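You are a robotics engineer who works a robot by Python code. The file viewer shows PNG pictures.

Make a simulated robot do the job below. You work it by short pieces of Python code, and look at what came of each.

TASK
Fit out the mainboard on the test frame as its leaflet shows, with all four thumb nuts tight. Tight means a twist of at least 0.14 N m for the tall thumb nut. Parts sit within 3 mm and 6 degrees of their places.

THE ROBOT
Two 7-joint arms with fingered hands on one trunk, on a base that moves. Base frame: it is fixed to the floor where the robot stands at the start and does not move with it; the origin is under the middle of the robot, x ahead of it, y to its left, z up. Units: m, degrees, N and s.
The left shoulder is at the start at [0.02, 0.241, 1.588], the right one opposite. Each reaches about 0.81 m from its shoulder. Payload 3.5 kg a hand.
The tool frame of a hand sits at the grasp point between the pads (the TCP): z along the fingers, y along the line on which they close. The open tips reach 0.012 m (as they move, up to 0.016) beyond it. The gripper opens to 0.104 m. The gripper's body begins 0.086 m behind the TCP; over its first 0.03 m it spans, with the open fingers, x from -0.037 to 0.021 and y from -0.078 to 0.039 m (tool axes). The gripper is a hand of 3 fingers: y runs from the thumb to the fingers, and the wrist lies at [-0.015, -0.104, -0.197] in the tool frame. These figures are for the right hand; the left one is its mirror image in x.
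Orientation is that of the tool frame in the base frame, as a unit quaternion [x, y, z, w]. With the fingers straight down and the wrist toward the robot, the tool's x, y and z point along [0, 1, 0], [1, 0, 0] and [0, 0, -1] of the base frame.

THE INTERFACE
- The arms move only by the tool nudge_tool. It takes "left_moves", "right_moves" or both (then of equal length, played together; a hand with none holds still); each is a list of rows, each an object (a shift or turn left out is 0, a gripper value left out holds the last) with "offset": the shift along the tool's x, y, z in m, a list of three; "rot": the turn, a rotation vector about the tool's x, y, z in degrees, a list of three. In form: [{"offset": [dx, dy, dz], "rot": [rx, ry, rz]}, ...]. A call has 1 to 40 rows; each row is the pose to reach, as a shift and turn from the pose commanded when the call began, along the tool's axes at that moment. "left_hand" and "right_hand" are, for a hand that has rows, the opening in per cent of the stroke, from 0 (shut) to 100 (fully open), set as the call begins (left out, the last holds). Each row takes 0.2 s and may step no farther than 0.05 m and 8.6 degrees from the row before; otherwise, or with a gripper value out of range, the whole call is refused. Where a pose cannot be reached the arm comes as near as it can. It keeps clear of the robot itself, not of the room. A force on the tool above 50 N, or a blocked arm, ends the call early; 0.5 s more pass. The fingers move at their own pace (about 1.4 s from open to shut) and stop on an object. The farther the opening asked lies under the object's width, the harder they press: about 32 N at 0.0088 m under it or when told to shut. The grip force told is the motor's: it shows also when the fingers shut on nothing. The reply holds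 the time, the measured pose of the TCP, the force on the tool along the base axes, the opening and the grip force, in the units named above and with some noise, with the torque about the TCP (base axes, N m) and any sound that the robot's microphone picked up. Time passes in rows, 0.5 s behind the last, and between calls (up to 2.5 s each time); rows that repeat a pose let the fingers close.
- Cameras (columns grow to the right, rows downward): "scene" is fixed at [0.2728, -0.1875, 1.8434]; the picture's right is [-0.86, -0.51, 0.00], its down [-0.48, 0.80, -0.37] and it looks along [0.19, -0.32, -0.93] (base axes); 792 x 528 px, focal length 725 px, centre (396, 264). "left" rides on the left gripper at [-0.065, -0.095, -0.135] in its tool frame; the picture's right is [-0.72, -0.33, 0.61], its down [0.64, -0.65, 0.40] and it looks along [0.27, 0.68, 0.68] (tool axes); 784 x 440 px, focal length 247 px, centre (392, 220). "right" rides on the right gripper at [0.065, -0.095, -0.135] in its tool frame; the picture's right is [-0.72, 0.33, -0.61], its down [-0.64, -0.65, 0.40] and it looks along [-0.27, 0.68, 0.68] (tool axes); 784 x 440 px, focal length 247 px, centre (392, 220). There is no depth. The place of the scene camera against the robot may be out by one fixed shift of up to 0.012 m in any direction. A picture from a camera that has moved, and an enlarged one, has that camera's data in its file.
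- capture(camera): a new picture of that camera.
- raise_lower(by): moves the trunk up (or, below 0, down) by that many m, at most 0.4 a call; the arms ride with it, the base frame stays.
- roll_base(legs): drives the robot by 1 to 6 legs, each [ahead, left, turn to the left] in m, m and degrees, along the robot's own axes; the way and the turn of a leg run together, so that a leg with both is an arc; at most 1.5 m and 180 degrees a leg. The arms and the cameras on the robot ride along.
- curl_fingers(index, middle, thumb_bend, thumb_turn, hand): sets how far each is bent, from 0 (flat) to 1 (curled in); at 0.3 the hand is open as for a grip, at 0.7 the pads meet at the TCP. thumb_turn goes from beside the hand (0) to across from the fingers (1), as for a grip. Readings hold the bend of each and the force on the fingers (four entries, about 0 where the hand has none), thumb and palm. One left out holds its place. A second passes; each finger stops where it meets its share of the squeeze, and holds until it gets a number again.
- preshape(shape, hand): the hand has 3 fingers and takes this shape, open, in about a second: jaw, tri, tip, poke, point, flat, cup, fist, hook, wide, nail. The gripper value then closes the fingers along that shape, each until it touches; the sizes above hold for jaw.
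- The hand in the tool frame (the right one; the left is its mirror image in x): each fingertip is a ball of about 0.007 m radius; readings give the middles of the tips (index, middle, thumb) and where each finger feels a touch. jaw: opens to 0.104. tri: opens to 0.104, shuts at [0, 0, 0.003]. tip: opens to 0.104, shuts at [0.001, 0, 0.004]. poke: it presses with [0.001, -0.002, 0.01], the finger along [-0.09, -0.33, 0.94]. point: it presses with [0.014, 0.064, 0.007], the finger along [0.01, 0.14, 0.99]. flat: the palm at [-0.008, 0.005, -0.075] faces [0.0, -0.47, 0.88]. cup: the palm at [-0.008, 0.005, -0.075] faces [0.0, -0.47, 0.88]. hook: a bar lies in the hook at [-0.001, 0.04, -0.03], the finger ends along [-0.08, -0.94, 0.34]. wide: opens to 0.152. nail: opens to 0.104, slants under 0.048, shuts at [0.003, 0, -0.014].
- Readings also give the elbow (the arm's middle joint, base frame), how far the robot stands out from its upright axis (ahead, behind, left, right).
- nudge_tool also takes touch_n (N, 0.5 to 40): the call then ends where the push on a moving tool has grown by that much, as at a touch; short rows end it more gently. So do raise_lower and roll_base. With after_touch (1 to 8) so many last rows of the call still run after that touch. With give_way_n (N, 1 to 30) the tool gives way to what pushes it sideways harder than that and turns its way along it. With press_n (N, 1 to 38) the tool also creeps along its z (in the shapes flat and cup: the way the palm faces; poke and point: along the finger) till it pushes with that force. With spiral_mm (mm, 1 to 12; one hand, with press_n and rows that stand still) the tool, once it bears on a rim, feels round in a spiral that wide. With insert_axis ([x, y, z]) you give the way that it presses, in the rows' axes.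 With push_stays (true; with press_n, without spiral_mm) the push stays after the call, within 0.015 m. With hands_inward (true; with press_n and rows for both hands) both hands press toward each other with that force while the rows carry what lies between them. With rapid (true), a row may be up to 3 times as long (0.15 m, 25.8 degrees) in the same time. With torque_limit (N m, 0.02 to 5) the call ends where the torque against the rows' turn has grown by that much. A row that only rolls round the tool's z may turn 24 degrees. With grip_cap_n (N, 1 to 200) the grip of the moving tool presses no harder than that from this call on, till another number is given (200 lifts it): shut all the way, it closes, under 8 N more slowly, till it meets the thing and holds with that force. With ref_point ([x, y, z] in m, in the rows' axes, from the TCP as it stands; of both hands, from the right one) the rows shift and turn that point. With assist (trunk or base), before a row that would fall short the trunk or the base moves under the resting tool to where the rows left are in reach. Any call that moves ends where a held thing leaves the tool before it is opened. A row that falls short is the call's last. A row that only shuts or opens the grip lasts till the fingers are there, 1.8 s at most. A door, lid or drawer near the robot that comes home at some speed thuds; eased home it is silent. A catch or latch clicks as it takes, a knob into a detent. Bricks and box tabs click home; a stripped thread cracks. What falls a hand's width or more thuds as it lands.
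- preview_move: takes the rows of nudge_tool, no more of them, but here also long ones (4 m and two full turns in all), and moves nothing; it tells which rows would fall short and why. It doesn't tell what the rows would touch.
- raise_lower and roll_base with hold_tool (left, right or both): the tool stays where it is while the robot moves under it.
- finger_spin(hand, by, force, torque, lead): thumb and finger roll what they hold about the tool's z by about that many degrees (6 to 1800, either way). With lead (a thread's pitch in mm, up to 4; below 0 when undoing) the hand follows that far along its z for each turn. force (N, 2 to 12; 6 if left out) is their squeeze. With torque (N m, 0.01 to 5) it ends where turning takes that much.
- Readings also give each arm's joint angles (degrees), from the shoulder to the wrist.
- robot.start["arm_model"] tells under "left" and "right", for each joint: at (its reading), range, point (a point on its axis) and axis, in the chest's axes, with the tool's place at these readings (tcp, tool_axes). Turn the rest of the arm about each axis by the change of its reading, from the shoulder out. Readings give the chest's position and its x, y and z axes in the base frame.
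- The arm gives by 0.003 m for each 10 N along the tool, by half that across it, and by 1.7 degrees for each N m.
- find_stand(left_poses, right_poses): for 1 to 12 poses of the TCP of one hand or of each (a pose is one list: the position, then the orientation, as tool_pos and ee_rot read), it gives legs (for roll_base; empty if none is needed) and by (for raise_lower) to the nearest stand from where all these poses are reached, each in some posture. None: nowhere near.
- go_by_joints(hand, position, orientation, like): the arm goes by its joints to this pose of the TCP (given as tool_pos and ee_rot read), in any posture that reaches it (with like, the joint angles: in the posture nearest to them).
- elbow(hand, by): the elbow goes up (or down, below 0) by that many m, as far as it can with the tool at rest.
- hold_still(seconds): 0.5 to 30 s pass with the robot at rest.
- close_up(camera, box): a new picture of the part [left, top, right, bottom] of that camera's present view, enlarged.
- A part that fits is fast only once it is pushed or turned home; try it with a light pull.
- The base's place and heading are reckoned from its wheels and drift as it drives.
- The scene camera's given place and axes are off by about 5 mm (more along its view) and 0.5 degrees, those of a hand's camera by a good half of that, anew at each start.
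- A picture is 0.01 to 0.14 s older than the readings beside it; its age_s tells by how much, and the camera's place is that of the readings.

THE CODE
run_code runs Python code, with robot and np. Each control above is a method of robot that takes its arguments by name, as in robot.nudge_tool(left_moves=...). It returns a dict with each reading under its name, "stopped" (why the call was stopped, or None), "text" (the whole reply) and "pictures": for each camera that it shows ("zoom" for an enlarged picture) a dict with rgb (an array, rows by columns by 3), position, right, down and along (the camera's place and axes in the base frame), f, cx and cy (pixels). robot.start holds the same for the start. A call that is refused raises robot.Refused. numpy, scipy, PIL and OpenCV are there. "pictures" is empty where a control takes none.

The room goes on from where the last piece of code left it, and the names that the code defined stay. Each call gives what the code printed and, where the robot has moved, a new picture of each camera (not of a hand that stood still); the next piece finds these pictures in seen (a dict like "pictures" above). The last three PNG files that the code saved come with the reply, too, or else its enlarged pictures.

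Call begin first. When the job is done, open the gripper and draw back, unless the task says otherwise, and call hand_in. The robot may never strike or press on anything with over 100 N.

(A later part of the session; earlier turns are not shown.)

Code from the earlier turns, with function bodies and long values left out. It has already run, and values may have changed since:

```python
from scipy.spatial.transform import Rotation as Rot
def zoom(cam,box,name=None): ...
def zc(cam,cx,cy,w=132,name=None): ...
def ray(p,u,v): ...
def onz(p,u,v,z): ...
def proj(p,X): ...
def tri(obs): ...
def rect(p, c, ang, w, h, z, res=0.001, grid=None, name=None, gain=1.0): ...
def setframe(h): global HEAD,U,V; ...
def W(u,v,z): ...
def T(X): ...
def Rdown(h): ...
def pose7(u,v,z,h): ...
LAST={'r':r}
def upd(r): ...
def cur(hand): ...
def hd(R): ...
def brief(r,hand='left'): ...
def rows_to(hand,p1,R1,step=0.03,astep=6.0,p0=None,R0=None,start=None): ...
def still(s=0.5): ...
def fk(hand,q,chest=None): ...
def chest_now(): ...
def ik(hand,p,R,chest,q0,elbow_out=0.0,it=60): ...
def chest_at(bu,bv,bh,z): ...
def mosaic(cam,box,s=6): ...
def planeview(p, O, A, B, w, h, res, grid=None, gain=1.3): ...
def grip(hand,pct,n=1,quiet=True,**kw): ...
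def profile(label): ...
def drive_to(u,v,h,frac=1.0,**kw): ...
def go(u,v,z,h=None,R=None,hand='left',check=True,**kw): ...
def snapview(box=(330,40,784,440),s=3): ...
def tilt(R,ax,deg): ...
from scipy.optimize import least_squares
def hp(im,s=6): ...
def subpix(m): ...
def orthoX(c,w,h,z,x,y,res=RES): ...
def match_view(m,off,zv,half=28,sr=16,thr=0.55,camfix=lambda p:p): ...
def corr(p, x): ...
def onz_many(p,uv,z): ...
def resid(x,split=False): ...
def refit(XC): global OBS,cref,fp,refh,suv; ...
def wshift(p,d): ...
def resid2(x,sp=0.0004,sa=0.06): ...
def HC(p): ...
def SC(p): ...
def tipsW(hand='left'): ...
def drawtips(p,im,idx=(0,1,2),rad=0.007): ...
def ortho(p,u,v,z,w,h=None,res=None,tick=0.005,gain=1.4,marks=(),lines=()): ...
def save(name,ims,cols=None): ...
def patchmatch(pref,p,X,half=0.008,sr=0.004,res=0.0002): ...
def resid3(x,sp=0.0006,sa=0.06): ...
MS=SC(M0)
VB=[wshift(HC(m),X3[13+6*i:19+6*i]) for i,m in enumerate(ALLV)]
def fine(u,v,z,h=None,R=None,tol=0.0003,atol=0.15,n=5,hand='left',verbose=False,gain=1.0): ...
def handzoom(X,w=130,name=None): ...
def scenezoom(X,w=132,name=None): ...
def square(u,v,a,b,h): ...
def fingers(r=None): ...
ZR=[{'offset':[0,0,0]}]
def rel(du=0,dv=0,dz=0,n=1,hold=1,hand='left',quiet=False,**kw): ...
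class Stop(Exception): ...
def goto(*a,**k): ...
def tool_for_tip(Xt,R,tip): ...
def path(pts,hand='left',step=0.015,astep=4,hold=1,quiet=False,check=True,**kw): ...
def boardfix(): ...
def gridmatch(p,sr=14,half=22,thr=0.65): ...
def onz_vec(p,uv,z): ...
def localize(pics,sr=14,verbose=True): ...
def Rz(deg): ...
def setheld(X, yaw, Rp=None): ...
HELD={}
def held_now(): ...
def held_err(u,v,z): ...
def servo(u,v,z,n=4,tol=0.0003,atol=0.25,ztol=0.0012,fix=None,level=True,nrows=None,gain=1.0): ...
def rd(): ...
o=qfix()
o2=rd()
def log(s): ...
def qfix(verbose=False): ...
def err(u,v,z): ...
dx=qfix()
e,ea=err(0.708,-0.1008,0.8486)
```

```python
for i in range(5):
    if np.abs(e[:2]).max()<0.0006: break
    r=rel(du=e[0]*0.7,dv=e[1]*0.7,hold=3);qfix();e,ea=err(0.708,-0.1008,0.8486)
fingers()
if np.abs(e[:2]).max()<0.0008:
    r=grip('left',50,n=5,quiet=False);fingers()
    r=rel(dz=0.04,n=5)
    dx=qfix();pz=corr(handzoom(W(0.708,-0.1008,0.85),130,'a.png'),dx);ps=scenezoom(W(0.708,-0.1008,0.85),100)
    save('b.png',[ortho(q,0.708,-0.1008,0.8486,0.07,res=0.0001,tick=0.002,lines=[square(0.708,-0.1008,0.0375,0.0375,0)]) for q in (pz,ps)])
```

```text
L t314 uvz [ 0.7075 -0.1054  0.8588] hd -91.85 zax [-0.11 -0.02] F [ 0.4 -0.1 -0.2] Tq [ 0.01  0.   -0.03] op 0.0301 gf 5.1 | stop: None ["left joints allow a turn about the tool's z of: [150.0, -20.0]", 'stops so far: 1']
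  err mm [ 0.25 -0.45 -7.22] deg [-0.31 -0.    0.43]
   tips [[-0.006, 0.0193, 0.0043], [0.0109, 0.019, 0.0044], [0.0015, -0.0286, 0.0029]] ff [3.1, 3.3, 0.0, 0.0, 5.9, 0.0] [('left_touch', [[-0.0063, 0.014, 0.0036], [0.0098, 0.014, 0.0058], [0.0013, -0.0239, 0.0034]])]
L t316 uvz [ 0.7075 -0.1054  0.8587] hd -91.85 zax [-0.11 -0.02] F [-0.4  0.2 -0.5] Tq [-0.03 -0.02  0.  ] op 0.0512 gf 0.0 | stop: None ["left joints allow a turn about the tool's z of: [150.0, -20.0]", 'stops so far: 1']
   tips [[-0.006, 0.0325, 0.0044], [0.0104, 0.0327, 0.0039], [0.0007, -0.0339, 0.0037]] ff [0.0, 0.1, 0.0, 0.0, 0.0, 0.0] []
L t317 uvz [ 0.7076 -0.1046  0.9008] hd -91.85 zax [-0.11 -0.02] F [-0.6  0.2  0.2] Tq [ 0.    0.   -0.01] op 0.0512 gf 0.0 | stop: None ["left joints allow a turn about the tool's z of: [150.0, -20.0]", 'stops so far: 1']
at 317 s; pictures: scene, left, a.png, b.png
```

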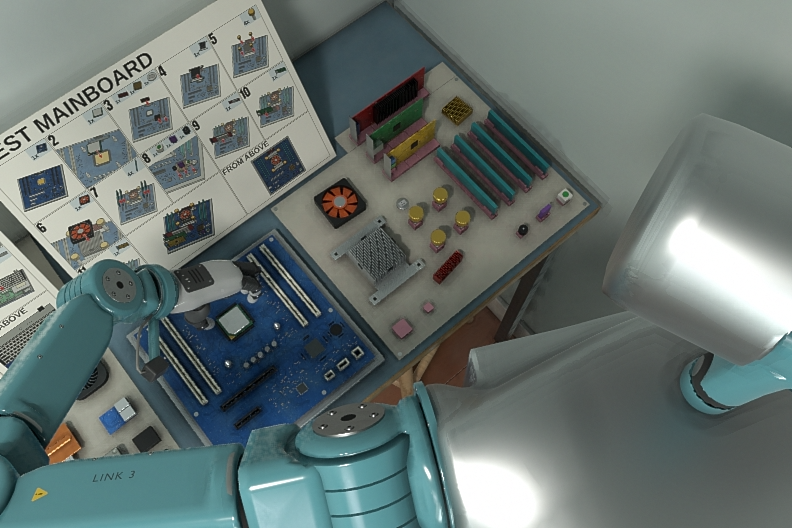

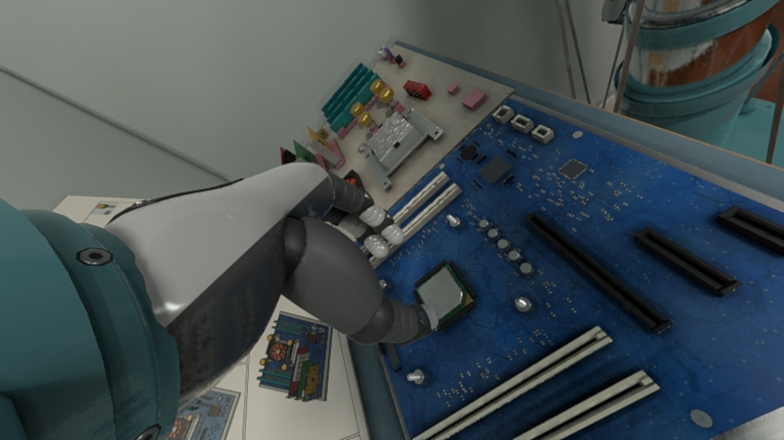

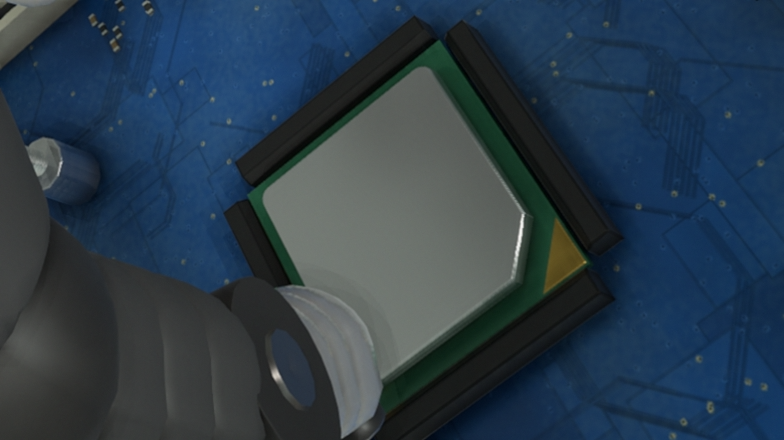

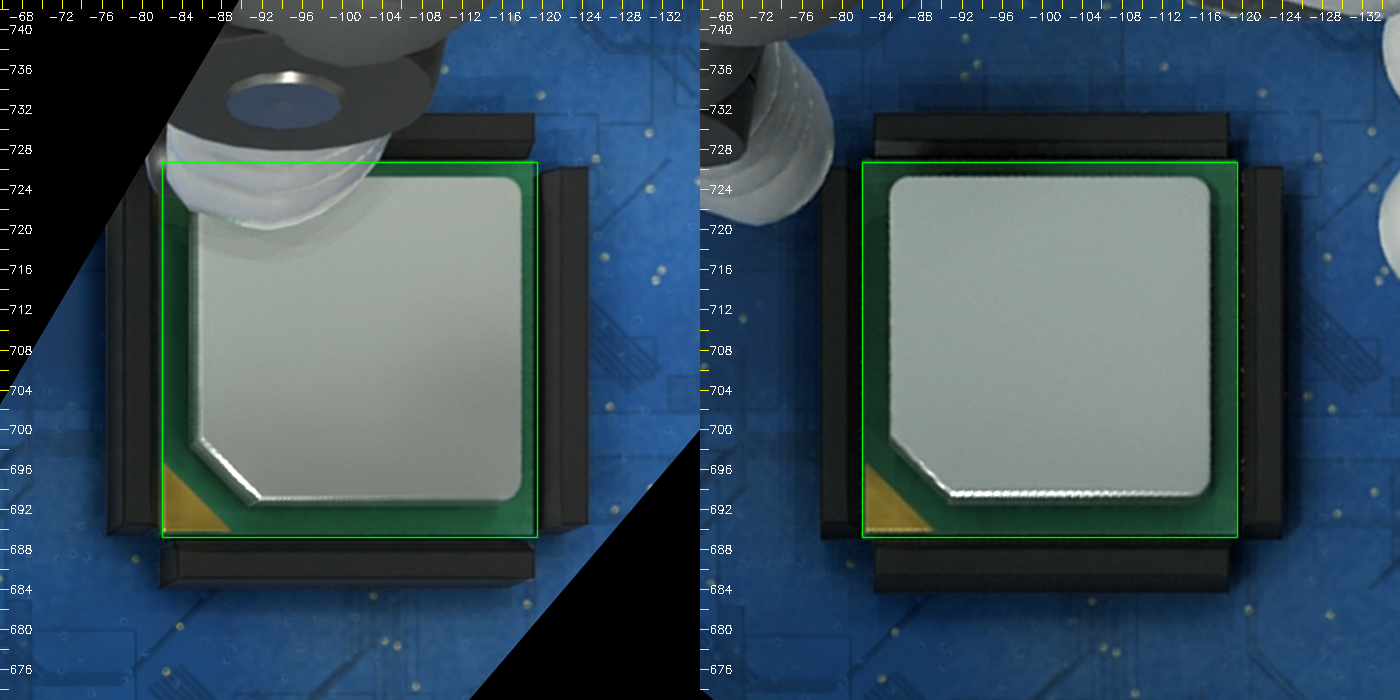

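```python
r=grip('left',8,n=5)
r=path([(0.706,-0.1008,0.868,-90,0.008)],hold=1)
r=rel(dz=-0.008,n=4,hold=0,touch_n=2)
r=upd(robot.nudge_tool(left_moves=ZR*8,press_n=8));brief(r);fingers()
r=rel(dz=0.05,n=5)
save('a.png',[ortho(p,0.775,-0.1008,0.8465,0.07,0.04,res=0.0001,tick=0.002) for p in (MS,VB[2],VB[4],VB[3])],2)
save('b.png',[ortho(p,0.606,-0.183,0.8465,0.09,0.06,res=0.00012,tick=0.002) for p in (MS,VB[6],VB[0],VB[3])],2)
save('c.png',[ortho(p,0.581,-0.395,0.8252,0.08,0.05,res=0.00012,tick=0.002) for p in (MS,VB[7],VB[8],VB[10])],2)
```

```text
L t320 uvz [ 0.7066 -0.1002  0.8671] hd -89.87 zax [-0.21 -0.15] F [ 0.8 -0.1 -0.3] Tq [-0.   -0.02  0.02] op 0.0082 gf 0.1 | stop: None ["left joints allow a turn about the tool's z of: [150.0, -20.0]", 'stops so far: 1']
L t322 uvz [ 0.7057 -0.1011  0.8612] hd -89.87 zax [-0.21 -0.15] F [ 0.6 -0.6  0.6] Tq [-0.01 -0.    0.01] op 0.0082 gf 0.1 | stop: stopped in row 4 (left hand): the force on the tool changed by as much as was asked; the commanded pose now lies on the row's line, as far along as the tool got ["left joints allow a turn about the tool's z of: [150.0, -20.0]", 'heard: snap', 'stops so far: 1', "stopped in row 4 (left hand): the force on the tool changed by as much as was asked; the commanded pose now lies on the row's line, as far along as the tool got"]
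L t324 uvz [ 0.7059 -0.1013  0.8608] hd -89.87 zax [-0.23 -0.04] F [-0.9  1.3  7.3] Tq [0.08 0.03 0.01] op 0.0093 gf 0.0 | stop: None ["left joints allow a turn about the tool's z of: [150.0, -20.0]", 'stops so far: 1']
   tips [[-0.0064, 0.0115, 0.0036], [0.0112, 0.0107, 0.0042], [-0.0007, -0.0117, 0.0033]] ff [0.7, 0.0, 0.0, 0.0, 6.8, 0.1] [('left_touch', [[-0.0094, 0.0122, 0.0121], None, [-0.0043, -0.0153, 0.0115]])]
L t325 uvz [ 0.705  -0.0998  0.9071] hd -89.87 zax [-0.09 -0.13] F [ 0.3 -0.6  0.4] Tq [-0.01 -0.01 -0.02] op 0.0093 gf 0.1 | stop: None ["left joints allow a turn about the tool's z of: [150.0, -20.0]", 'stops so far: 1']
at 325 s; pictures: scene, left, a.png, b.png, c.png
```

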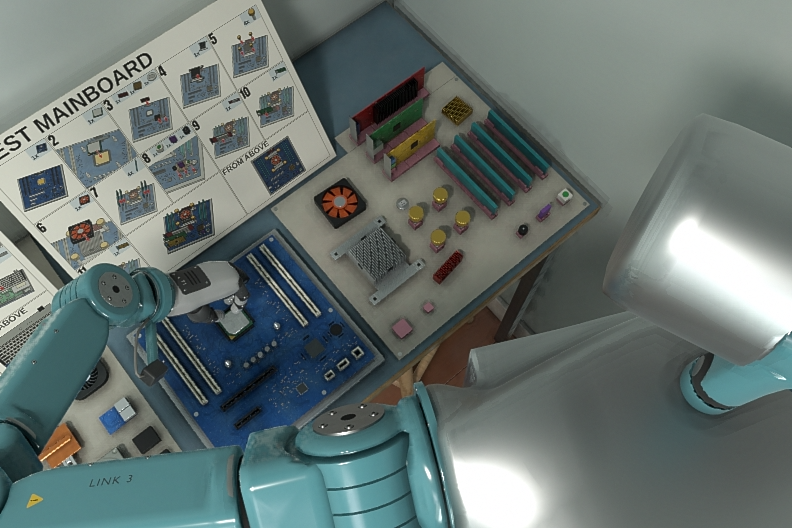

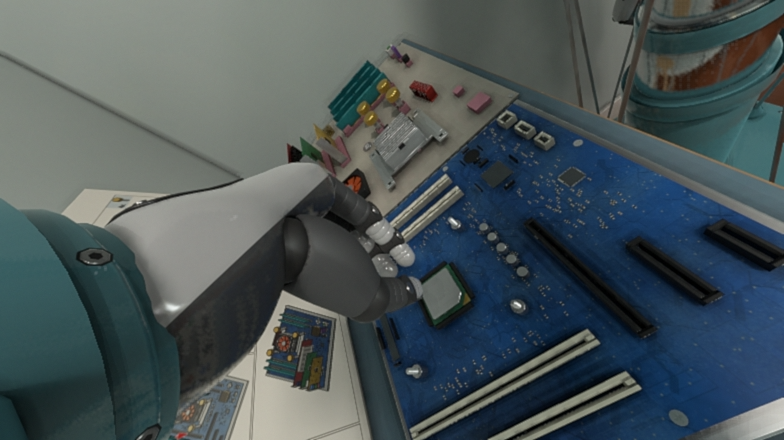

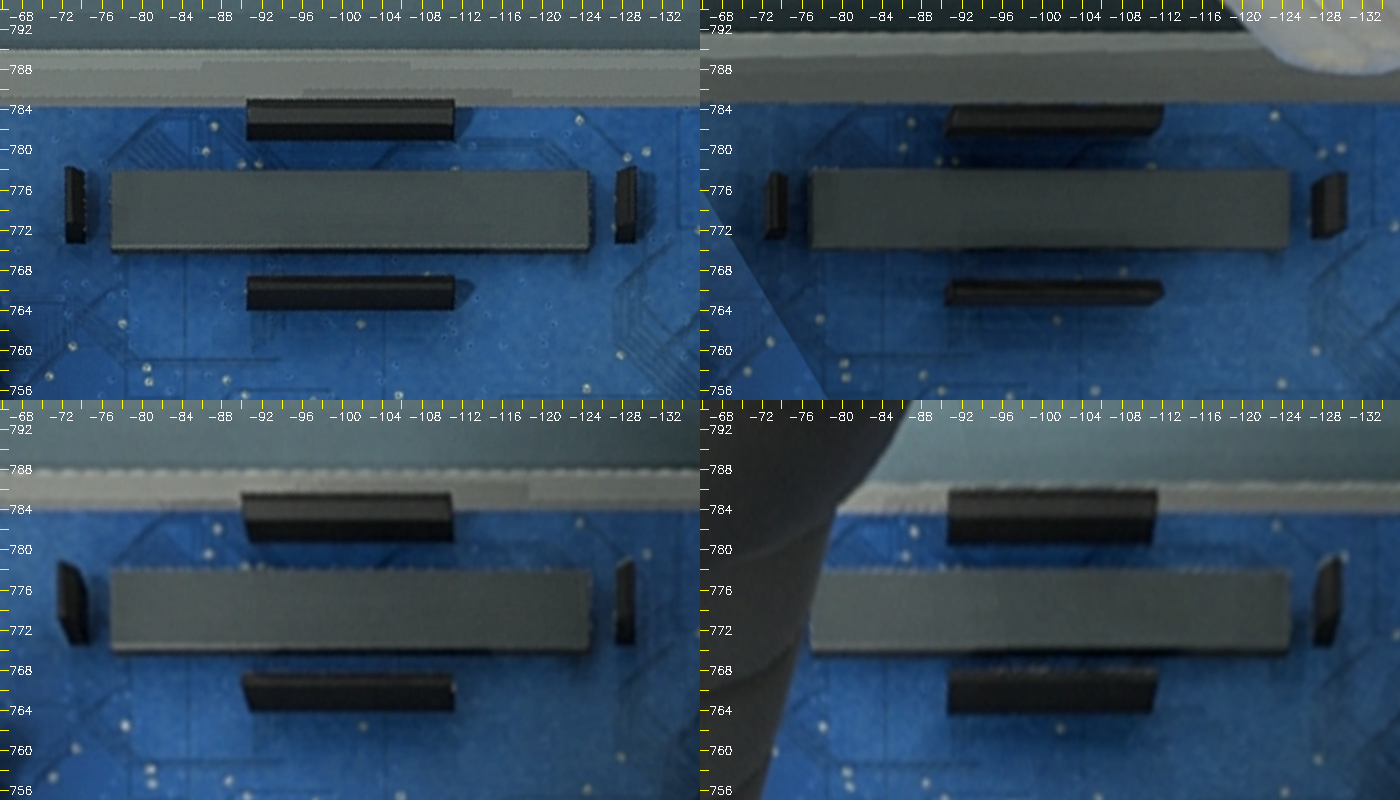

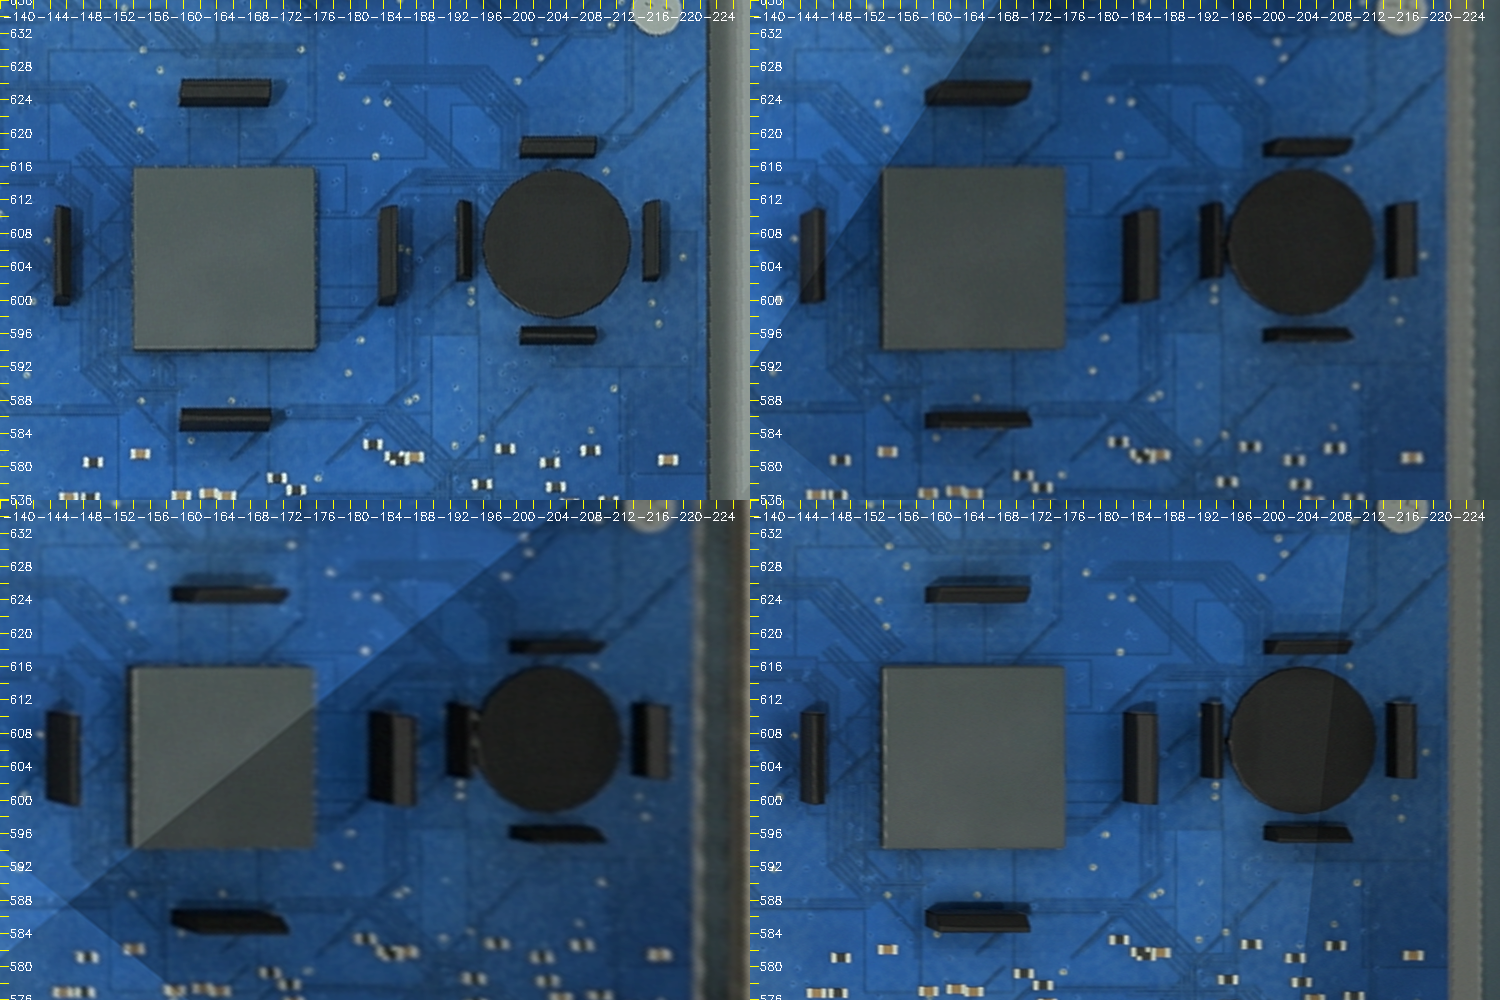

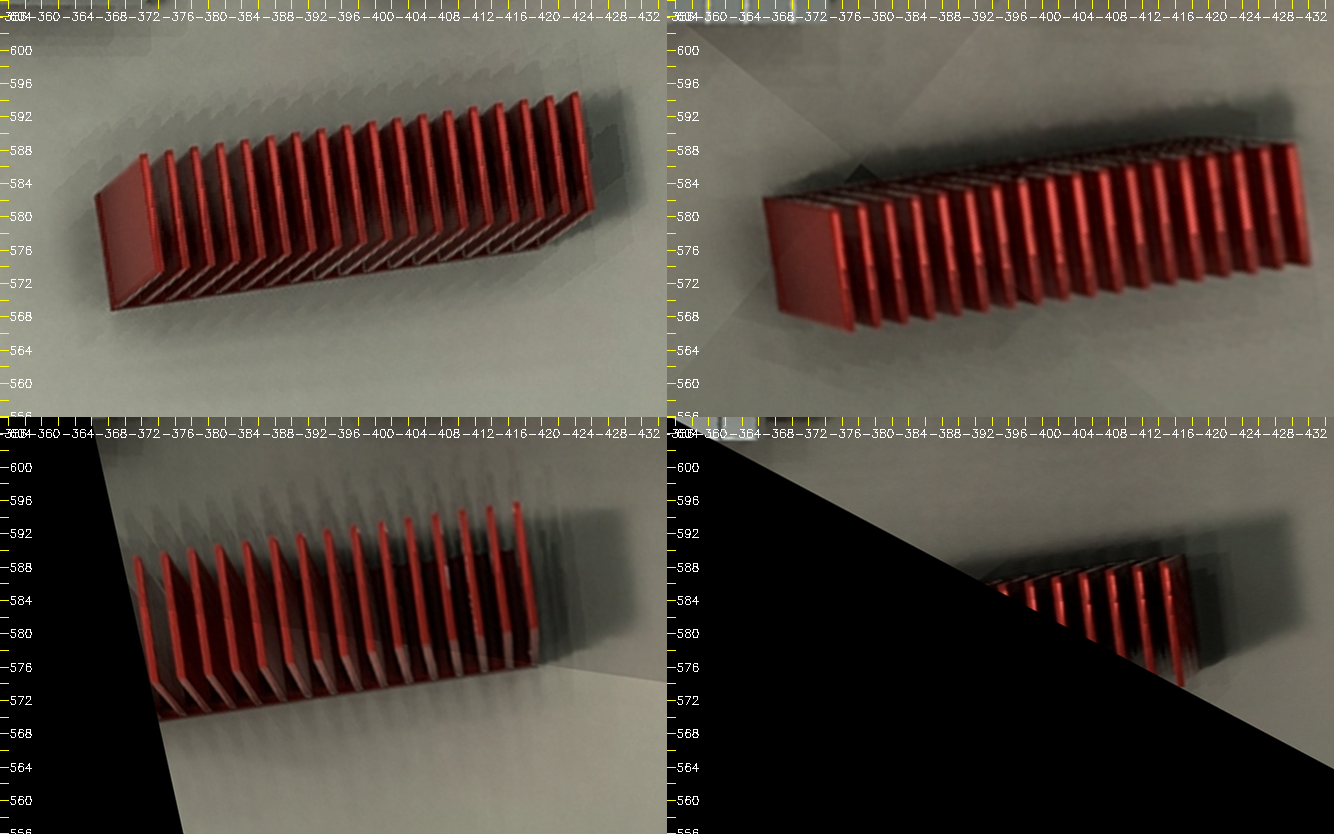

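```python
def opx(p,u,v,z,w,h,res,x,y):
    # pixel of an ortho picture -> observation (p,u,v)
    X=W(u+(h/2-y*res),v+(w/2-x*res),z);return (p,*proj(p,X))
a=(0.581,-0.395,0.8252,0.08,0.05,0.00012)
for o in ([opx(MS,*a,577,92),opx(VB[7],*a,1295-667,143),opx(VB[8],*a,518,502-417)],[opx(MS,*a,594,209),opx(VB[7],*a,1311-667,265),opx(VB[8],*a,538,628-417)]):
    X,res=tri(o);print(T(X),res)
r=upd(robot.preshape(shape='tip',hand='left'));r=grip('left',61,n=5,quiet=False);fingers()
r=path([(0.66,-0.25,0.92,-85,0.025),(0.5793,-0.393,0.90,-81.7,0.025)],hold=2)
r=path([(0.5793,-0.393,0.862,-81.7,0.01)],hold=3)
pz=handzoom(W(0.5793,-0.393,0.835),200,'a.png');tp=T(tipsW())
save('b.png',ortho(pz,0.5793,-0.393,0.8252,0.09,0.06,res=0.00012,tick=0.002,marks=tp[[0,2]],lines=[square(0.5793,-0.393,0.014,0.052,8.3)]))
```

```text
[ 0.5896 -0.4175  0.8456] [0.05 0.05 0.1 ]
[ 0.576  -0.4197  0.8449] [0.08 0.09 0.16]
L t328 uvz [ 0.705  -0.0999  0.9067] hd -89.87 zax [-0.21 -0.15] F [-0.1  0.1  0.4] Tq [0.04 0.03 0.03] op 0.0644 gf 0.1 | stop: None ["left joints allow a turn about the tool's z of: [150.0, -20.0]", 'stops so far: 1']
   tips [[-0.0002, 0.0396, 0.0044], [0.0093, -0.0047, -0.0473], [-0.0005, -0.0409, 0.0023]] ff [0.0, 0.1, 0.1, 0.1, 0.1, 0.0] []
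L t331 uvz [ 0.5804 -0.3939  0.8994] hd -81.78 zax [ 0.25 -0.06] F [-0.1  0.3 -0.2] Tq [-0.01 -0.01  0.03] op 0.0644 gf 0.2 | stop: None ["left joints allow a turn about the tool's z of: [210.0, -90.0]", 'stops so far: 1']
L t333 uvz [ 0.5805 -0.3948  0.863 ] hd -81.78 zax [-0.03  0.11] F [-0.4 -0.1 -0.6] Tq [-0.02 -0.02  0.02] op 0.0644 gf 0.1 | stop: None ["left joints allow a turn about the tool's z of: [210.0, -100.0]", 'stops so far: 1']
at 333 s; pictures: scene, left, a.png, b.png
```

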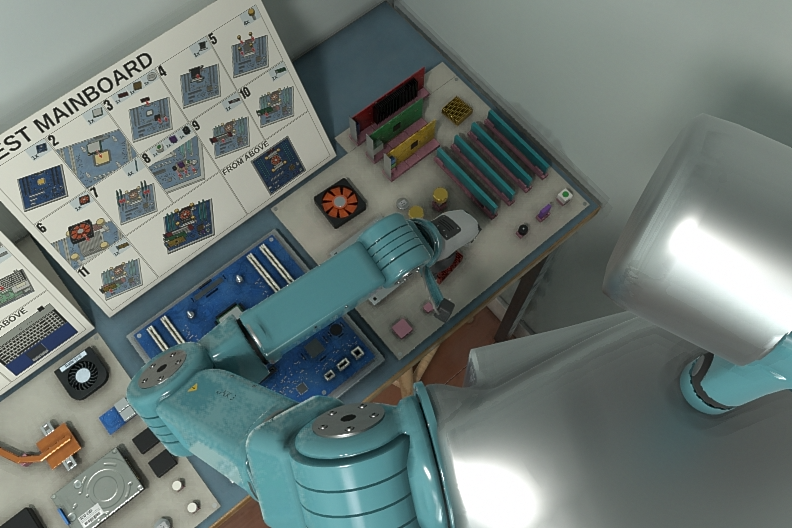

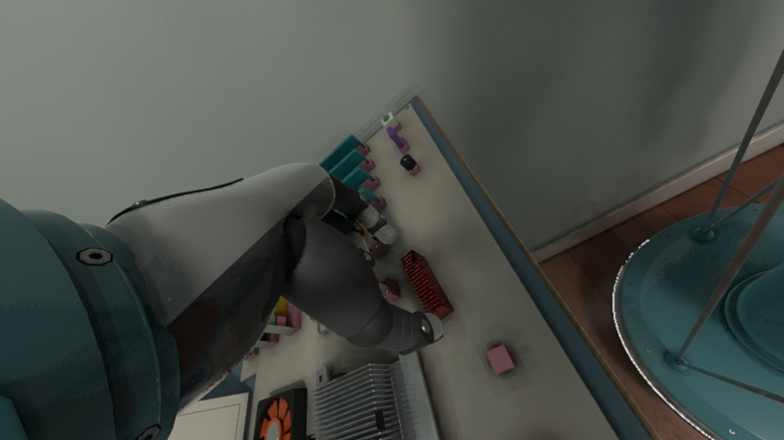

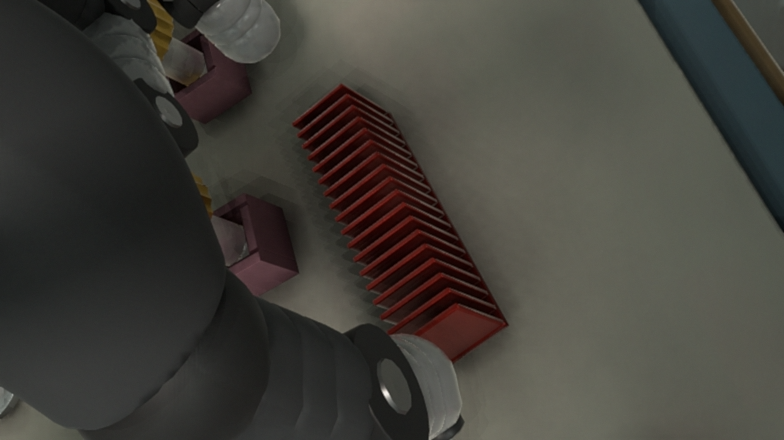

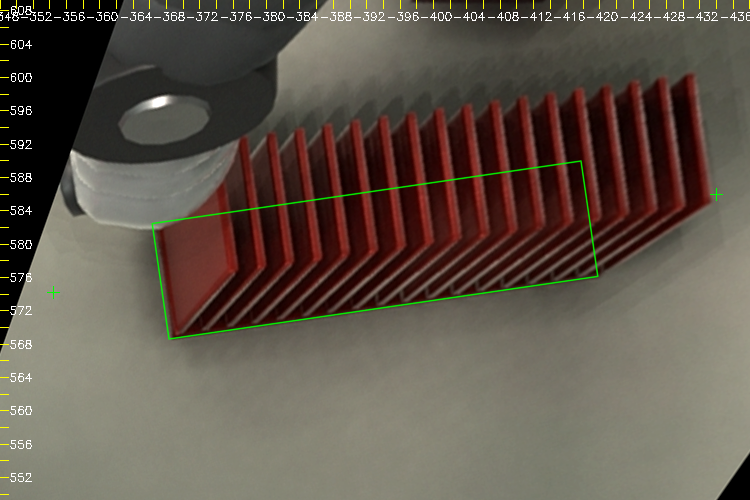

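```python
r=path([(0.5795,-0.3935,0.8415,-81.7,0.005)],hold=3,touch_n=3)
r=upd(robot.nudge_tool(left_moves=ZR*8,left_hand=0,grip_cap_n=8));brief(r);fingers()
r=rel(dz=0.008,n=2);fingers()
pz=HC(zoom('left',[330,220,500,330],'a.png'))
```

```text
L t335 uvz [ 0.5778 -0.3917  0.8411] hd -81.55 zax [0. 0.] F [-0.5  0.8 -0.3] Tq [0.03 0.02 0.02] op 0.0644 gf 0.0 | stop: None ["left joints allow a turn about the tool's z of: [210.0, -110.0]", 'stops so far: 1']
L t337 uvz [ 0.5778 -0.3919  0.8413] hd -81.55 zax [0. 0.] F [ 0.2 -0.5 -0.3] Tq [ 0.01 -0.03  0.02] op 0.0458 gf 7.8 | stop: None ["left joints allow a turn about the tool's z of: [210.0, -110.0]", 'stops so far: 1']
   tips [[-0.0003, 0.0285, 0.0037], [0.0089, -0.0028, -0.0578], [-0.0004, -0.0323, 0.0031]] ff [8.1, 0.0, 0.1, 0.1, 8.2, 0.0] [('left_touch', [[0.0006, 0.0244, 0.0046], None, [0.0001, -0.0286, 0.0025]])]
L t338 uvz [ 0.578  -0.3925  0.8483] hd -81.55 zax [0.11 0.03] F [-0.1 -0.6  0. ] Tq [ 0.01  0.01 -0.02] op 0.0458 gf 8.4 | stop: None ["left joints allow a turn about the tool's z of: [210.0, -110.0]", 'stops so far: 1']
   tips [[-0.0003, 0.0285, 0.0037], [0.0099, -0.0024, -0.0574], [-0.0004, -0.0323, 0.0031]] ff [8.1, 0.0, 0.0, 0.0, 8.1, 0.1] [('left_touch', [[0.0003, 0.0237, 0.0044], None, [0.0, -0.0281, 0.0028]])]
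at 338 s; pictures: scene, left, a.png
```

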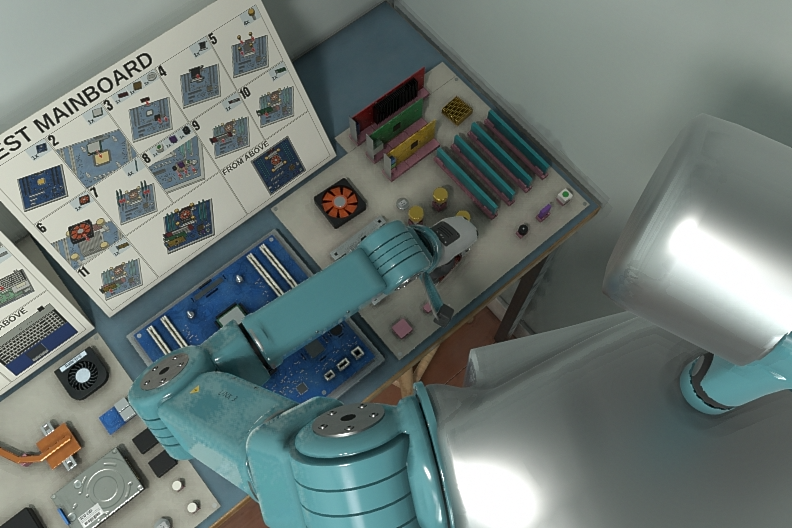

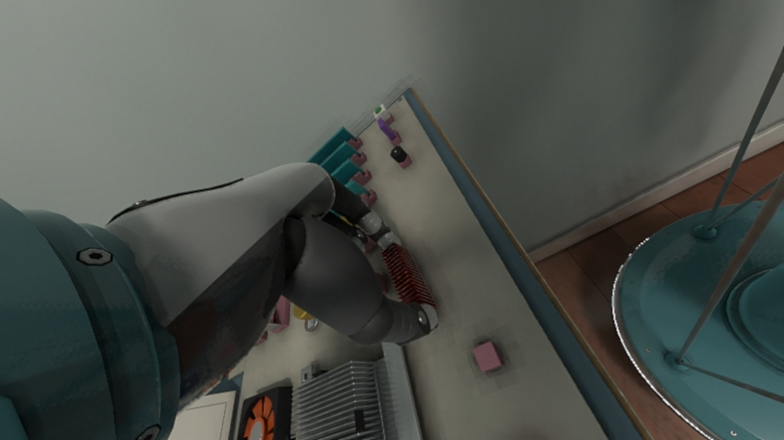

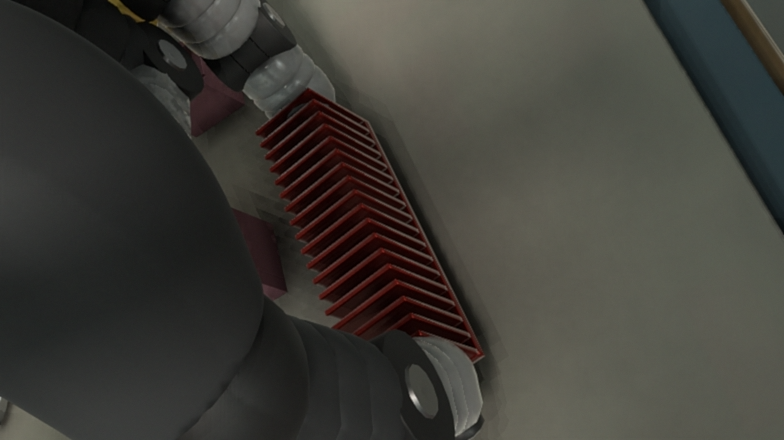

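```python
r=path([(0.578,-0.3925,0.905,-81.7,0.012),(0.7735,-0.1028,0.905,-90,0.02),(0.7735,-0.1028,0.875,-90,0.008)],hold=4);fingers()
r=still(0.5);dx=qfix(True)
pz=corr(HC(zoom('left',[345,235,495,335],'a.png')),dx);ps=scenezoom(W(0.774,-0.1008,0.865),100,'b.png')
```

```text
L t344 uvz [ 0.7727 -0.1021  0.8759] hd -89.87 zax [-0.02  0.11] F [-0.4 -0.   0.4] Tq [-0.02 -0.02  0.01] op 0.0458 gf 7.8 | stop: None ["left joints allow a turn about the tool's z of: [130.0, -30.0]", 'stops so far: 1']
   tips [[-0.0003, 0.0285, 0.0037], [0.0099, -0.0024, -0.0574], [-0.0004, -0.0323, 0.0031]] ff [8.2, 0.1, 0.1, 0.0, 8.1, 0.0] [('left_touch', [[0.0001, 0.0239, 0.004], None, [0.0004, -0.0282, 0.0034]])]
localize n 229 res 0.018 mm true-read TCP mm [ 0.76 -0.25 -0.32] rot [-0.01  0.07  0.15]
at 345 s; pictures: scene, left, a.png, b.png
```

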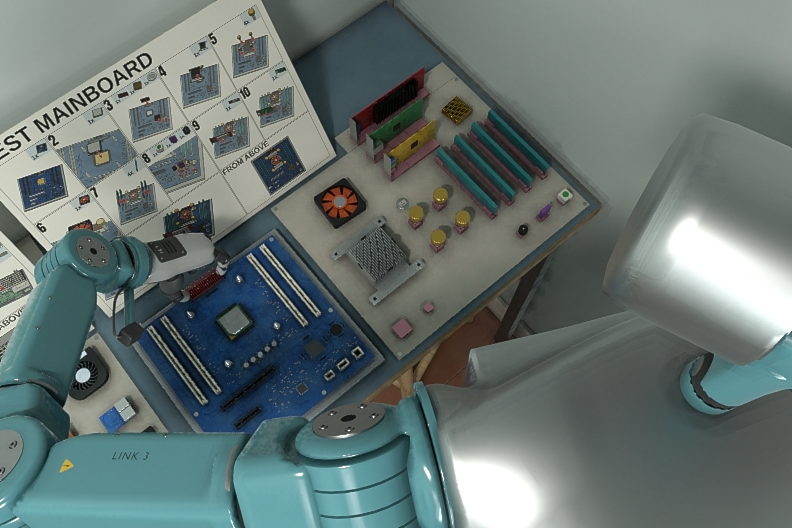

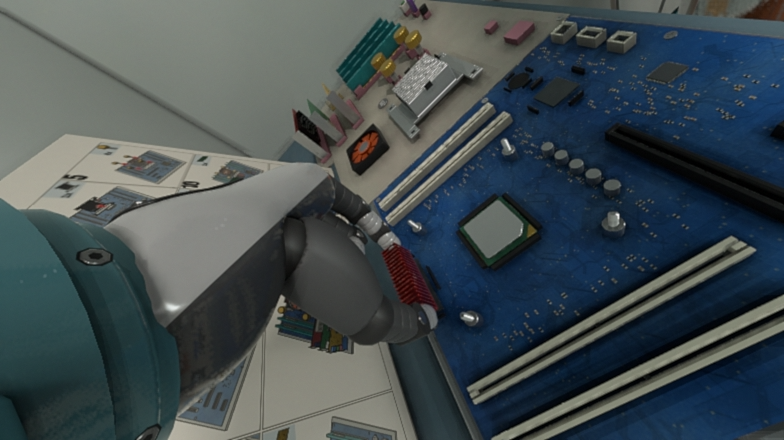

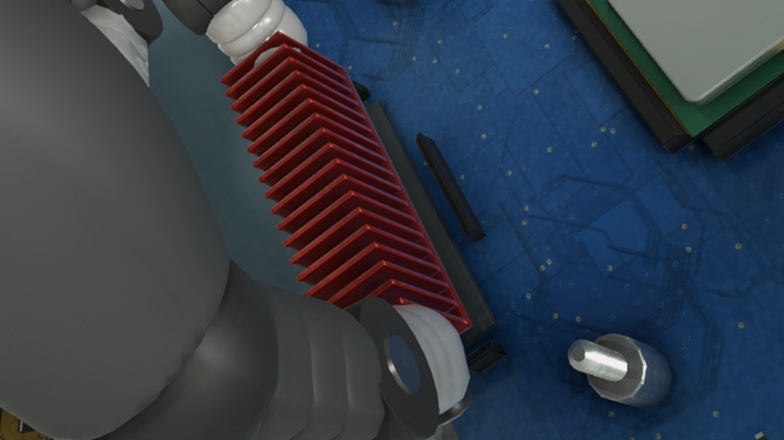

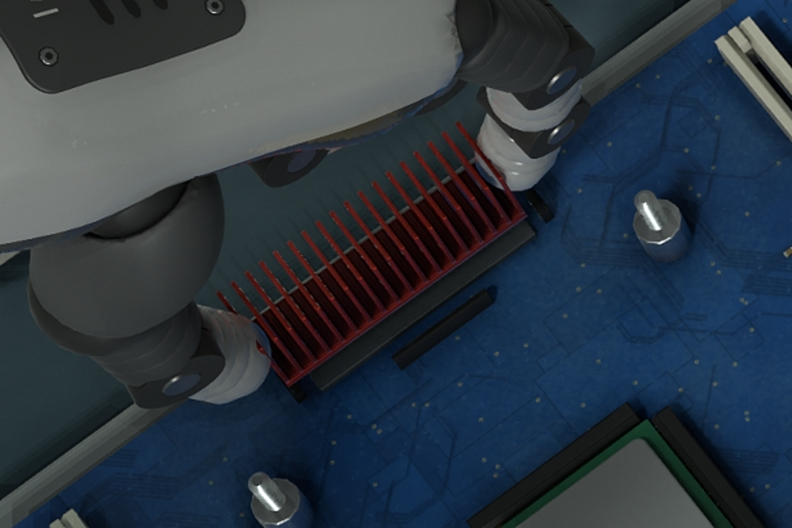

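```python
def fitpose(model_obs,X0,verbose=True):
    # model_obs: [(model point (u,v,z about the reference), picture, x, y)]
    def pose(x): return X0+x[:3],Rot.from_rotvec(x[3:]).as_matrix()
    def f(x):
        X,R=pose(x);out=[]
        for m,p,a,b in model_obs:
            P=X+R@W(*m);o,d=ray(p,a,b);out+=list(np.cross(P-o,d)*1000)
        return np.r_[out,x[3:]*0.5]
    s=least_squares(f,np.zeros(6),x_scale=0.001);X,R=pose(s.x)
    if verbose: print('pose',T(X),'rot(u,v,z) deg',np.round(T(np.degrees(s.x[3:])),2),'res mm',np.round(np.linalg.norm(s.fun[:-3].reshape(-1,3),axis=1),2))
    return X,R
X,Rp=fitpose([((-0.007,0.026,0),pz,473,325),((-0.007,-0.026,0),pz,347,68),((-0.007,-0.026,0.02),pz,279,32),((0.007,-0.026,0.02),pz,220,78),
 ((-0.007,0.026,0),ps,290,387),((-0.007,-0.026,0),ps,526,217),((0.007,-0.026,0.02),ps,460,121),((0.007,0.026,0.02),ps,218,293)],W(0.774,-0.1,0.86))
setheld(X,0,Rp);e,ea=err(0.7741,-0.1008,0.8465)
```

```text
pose [ 0.7751 -0.0991  0.8601] rot(u,v,z) deg [ 0.61  0.21 -0.34] res mm [0.05 0.25 0.33 0.29 0.14 0.36 0.04 0.19]
  err mm [ -0.97  -1.71 -13.63] deg [-0.61 -0.21  0.34]
at 345 s; pictures: none, as the robot has not moved
```

```python
def align(u,v,z,gains=(1,0.5,0.4),tol=0.0004,level=True,fix=None):
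    for g in gains:
        e,ea=held_err(u,v,z)
        if not level: ea=np.array([0,0,ea[2]])
        if np.abs(T(e)[:2]).max()<tol and abs(e[2])<0.0015 and np.abs(ea).max()<0.35: break
        t,R=LAST['true'];X,_=held_now();e=e*g;ea=ea*g
        Rc=Rot.from_rotvec(np.radians(ea)).as_matrix();t1=X+e+Rc@(t-X)
        k=max(2,int(np.ceil(np.linalg.norm(t1-t)/0.003)),int(np.ceil(np.linalg.norm(ea)/2)))
        rows=[{'offset':[float(a) for a in R.T@(t1-t)*(j+1)/k],'rot':[float(a) for a in R.T@ea*(j+1)/k]} for j in range(k)]
        r=upd(robot.nudge_tool(left_moves=rows+[rows[-1]]*4))
        if r['stopped']: raise Stop(r['stopped'])
        (fix or qfix)();err(u,v,z)
    brief(LAST['r'])
align(0.7741,-0.1008,0.853)
r=rel(dz=-0.009,n=9,hold=0,touch_n=2.5);fingers()
r=still(0.5);dx=qfix();e,ea=err(0.7741,-0.1008,0.8465)
pz=corr(HC(zoom('left',[345,235,495,335],'a.png')),dx);ps=scenezoom(W(0.774,-0.1008,0.855),100,'b.png')
```

```text
err mm [-1.38  1.09  0.17] deg [0.05 0.02 0.3 ]
  err mm [-0.45  0.13  0.01] deg [ 0.1  -0.18  0.36]
  err mm [-0.42  0.09  0.04] deg [ 0.1  -0.19  0.36]
L t349 uvz [ 0.7725 -0.1034  0.8687] hd -89.76 zax [-0.02 -0.58] F [-0.3  0.1 -0.4] Tq [ 0.   -0.01 -0.02] op 0.0458 gf 8.3 | stop: None ["left joints allow a turn about the tool's z of: [130.0, -20.0]", 'stops so far: 1']
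L t351 uvz [ 0.7724 -0.1029  0.8619] hd -89.76 zax [ 0.09 -0.57] F [-0.2  1.   1. ] Tq [0.12 0.03 0.02] op 0.0464 gf 8.3 | stop: stopped in row 9 (left hand): the force on the tool changed by as much as was asked; the commanded pose now lies on the row's line, as far along as the tool got ["left joints allow a turn about the tool's z of: [130.0, -20.0]", 'heard: snap', 'stops so far: 1', "stopped in row 9 (left hand): the force on the tool changed by as much as was asked; the commanded pose now lies on the row's line, as far along as the tool got"]
   tips [[-0.0003, 0.0285, 0.0037], [0.0099, -0.0024, -0.0574], [0.0004, -0.0348, 0.0031]] ff [7.8, 0.0, 0.0, 0.0, 8.7, 0.0] [('left_touch', [[0.0002, 0.0248, 0.005], None, [0.0, -0.0283, 0.0023]])]
  err mm [-1.37 -1.07  0.09] deg [0.14 0.   0.39]
at 352 s; pictures: scene, left, a.png, b.png
```

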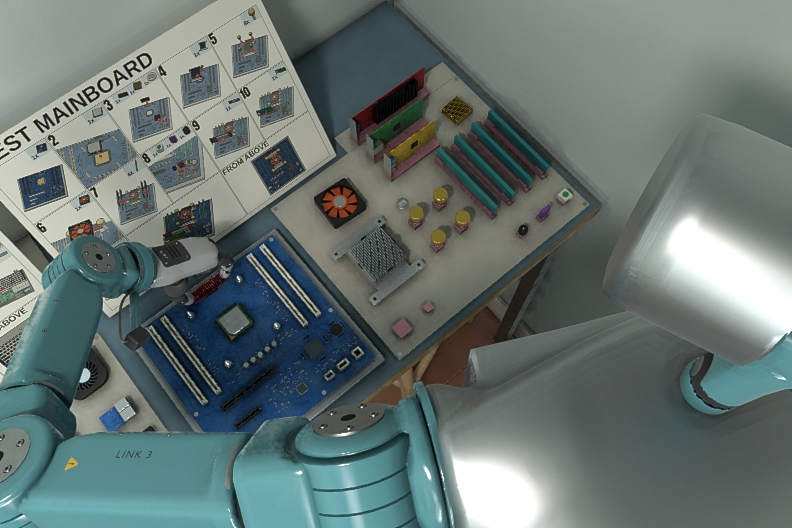

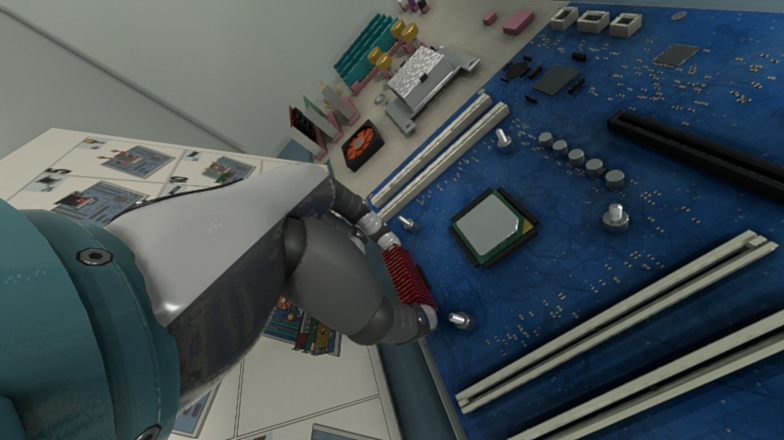

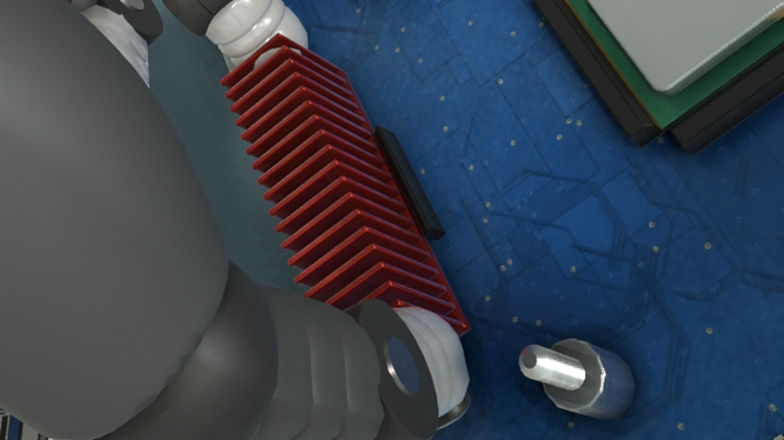

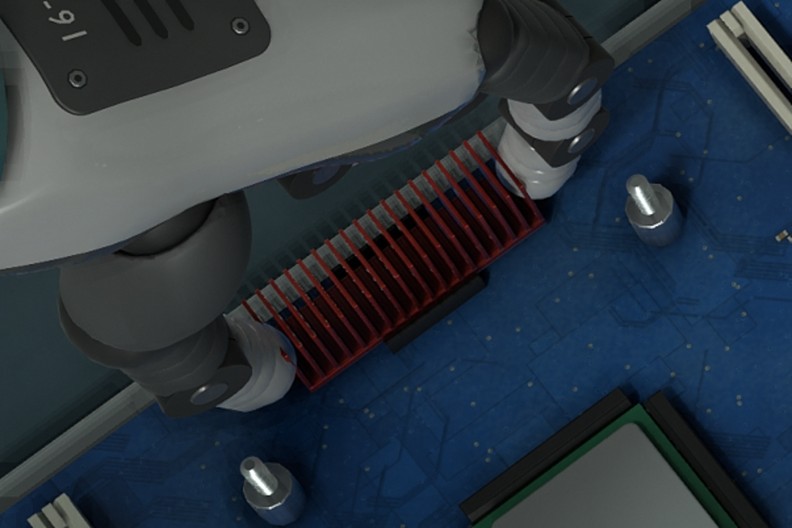

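```python
r=upd(robot.nudge_tool(left_moves=ZR*3,press_n=3));brief(r)
r=grip('left',63,n=4);r=rel(dz=0.05,n=5)
ps=scenezoom(W(0.774,-0.1008,0.855),100)
save('a.png',[ortho(ps,0.7741,-0.1008,z,0.08,0.04,res=0.00012,tick=0.002,lines=[square(0.7741,-0.1008,0.014,0.052,0)]) for z in (0.8465,0.8665)])
save('b.png',[ortho(p,0.775,-0.575,0.8252,0.13,0.11,res=0.0002,tick=0.005) for p in (MS,VB[9],VB[10])],3)
```

```text
L t353 uvz [ 0.7724 -0.1029  0.8617] hd -89.76 zax [ 0.09 -0.57] F [0.6 1.  2.2] Tq [ 0.08 -0.02 -0.02] op 0.0464 gf 8.9 | stop: None ["left joints allow a turn about the tool's z of: [130.0, -20.0]", 'stops so far: 1']
L t356 uvz [ 0.7709 -0.1031  0.9103] hd -89.17 zax [ 0.21 -0.55] F [-0.3 -0.3 -1. ] Tq [0.03 0.   0.  ] op 0.0655 gf 0.1 | stop: None ["left joints allow a turn about the tool's z of: [130.0, -30.0]", 'stops so far: 1']
at 356 s; pictures: scene, left, a.png, b.png
```

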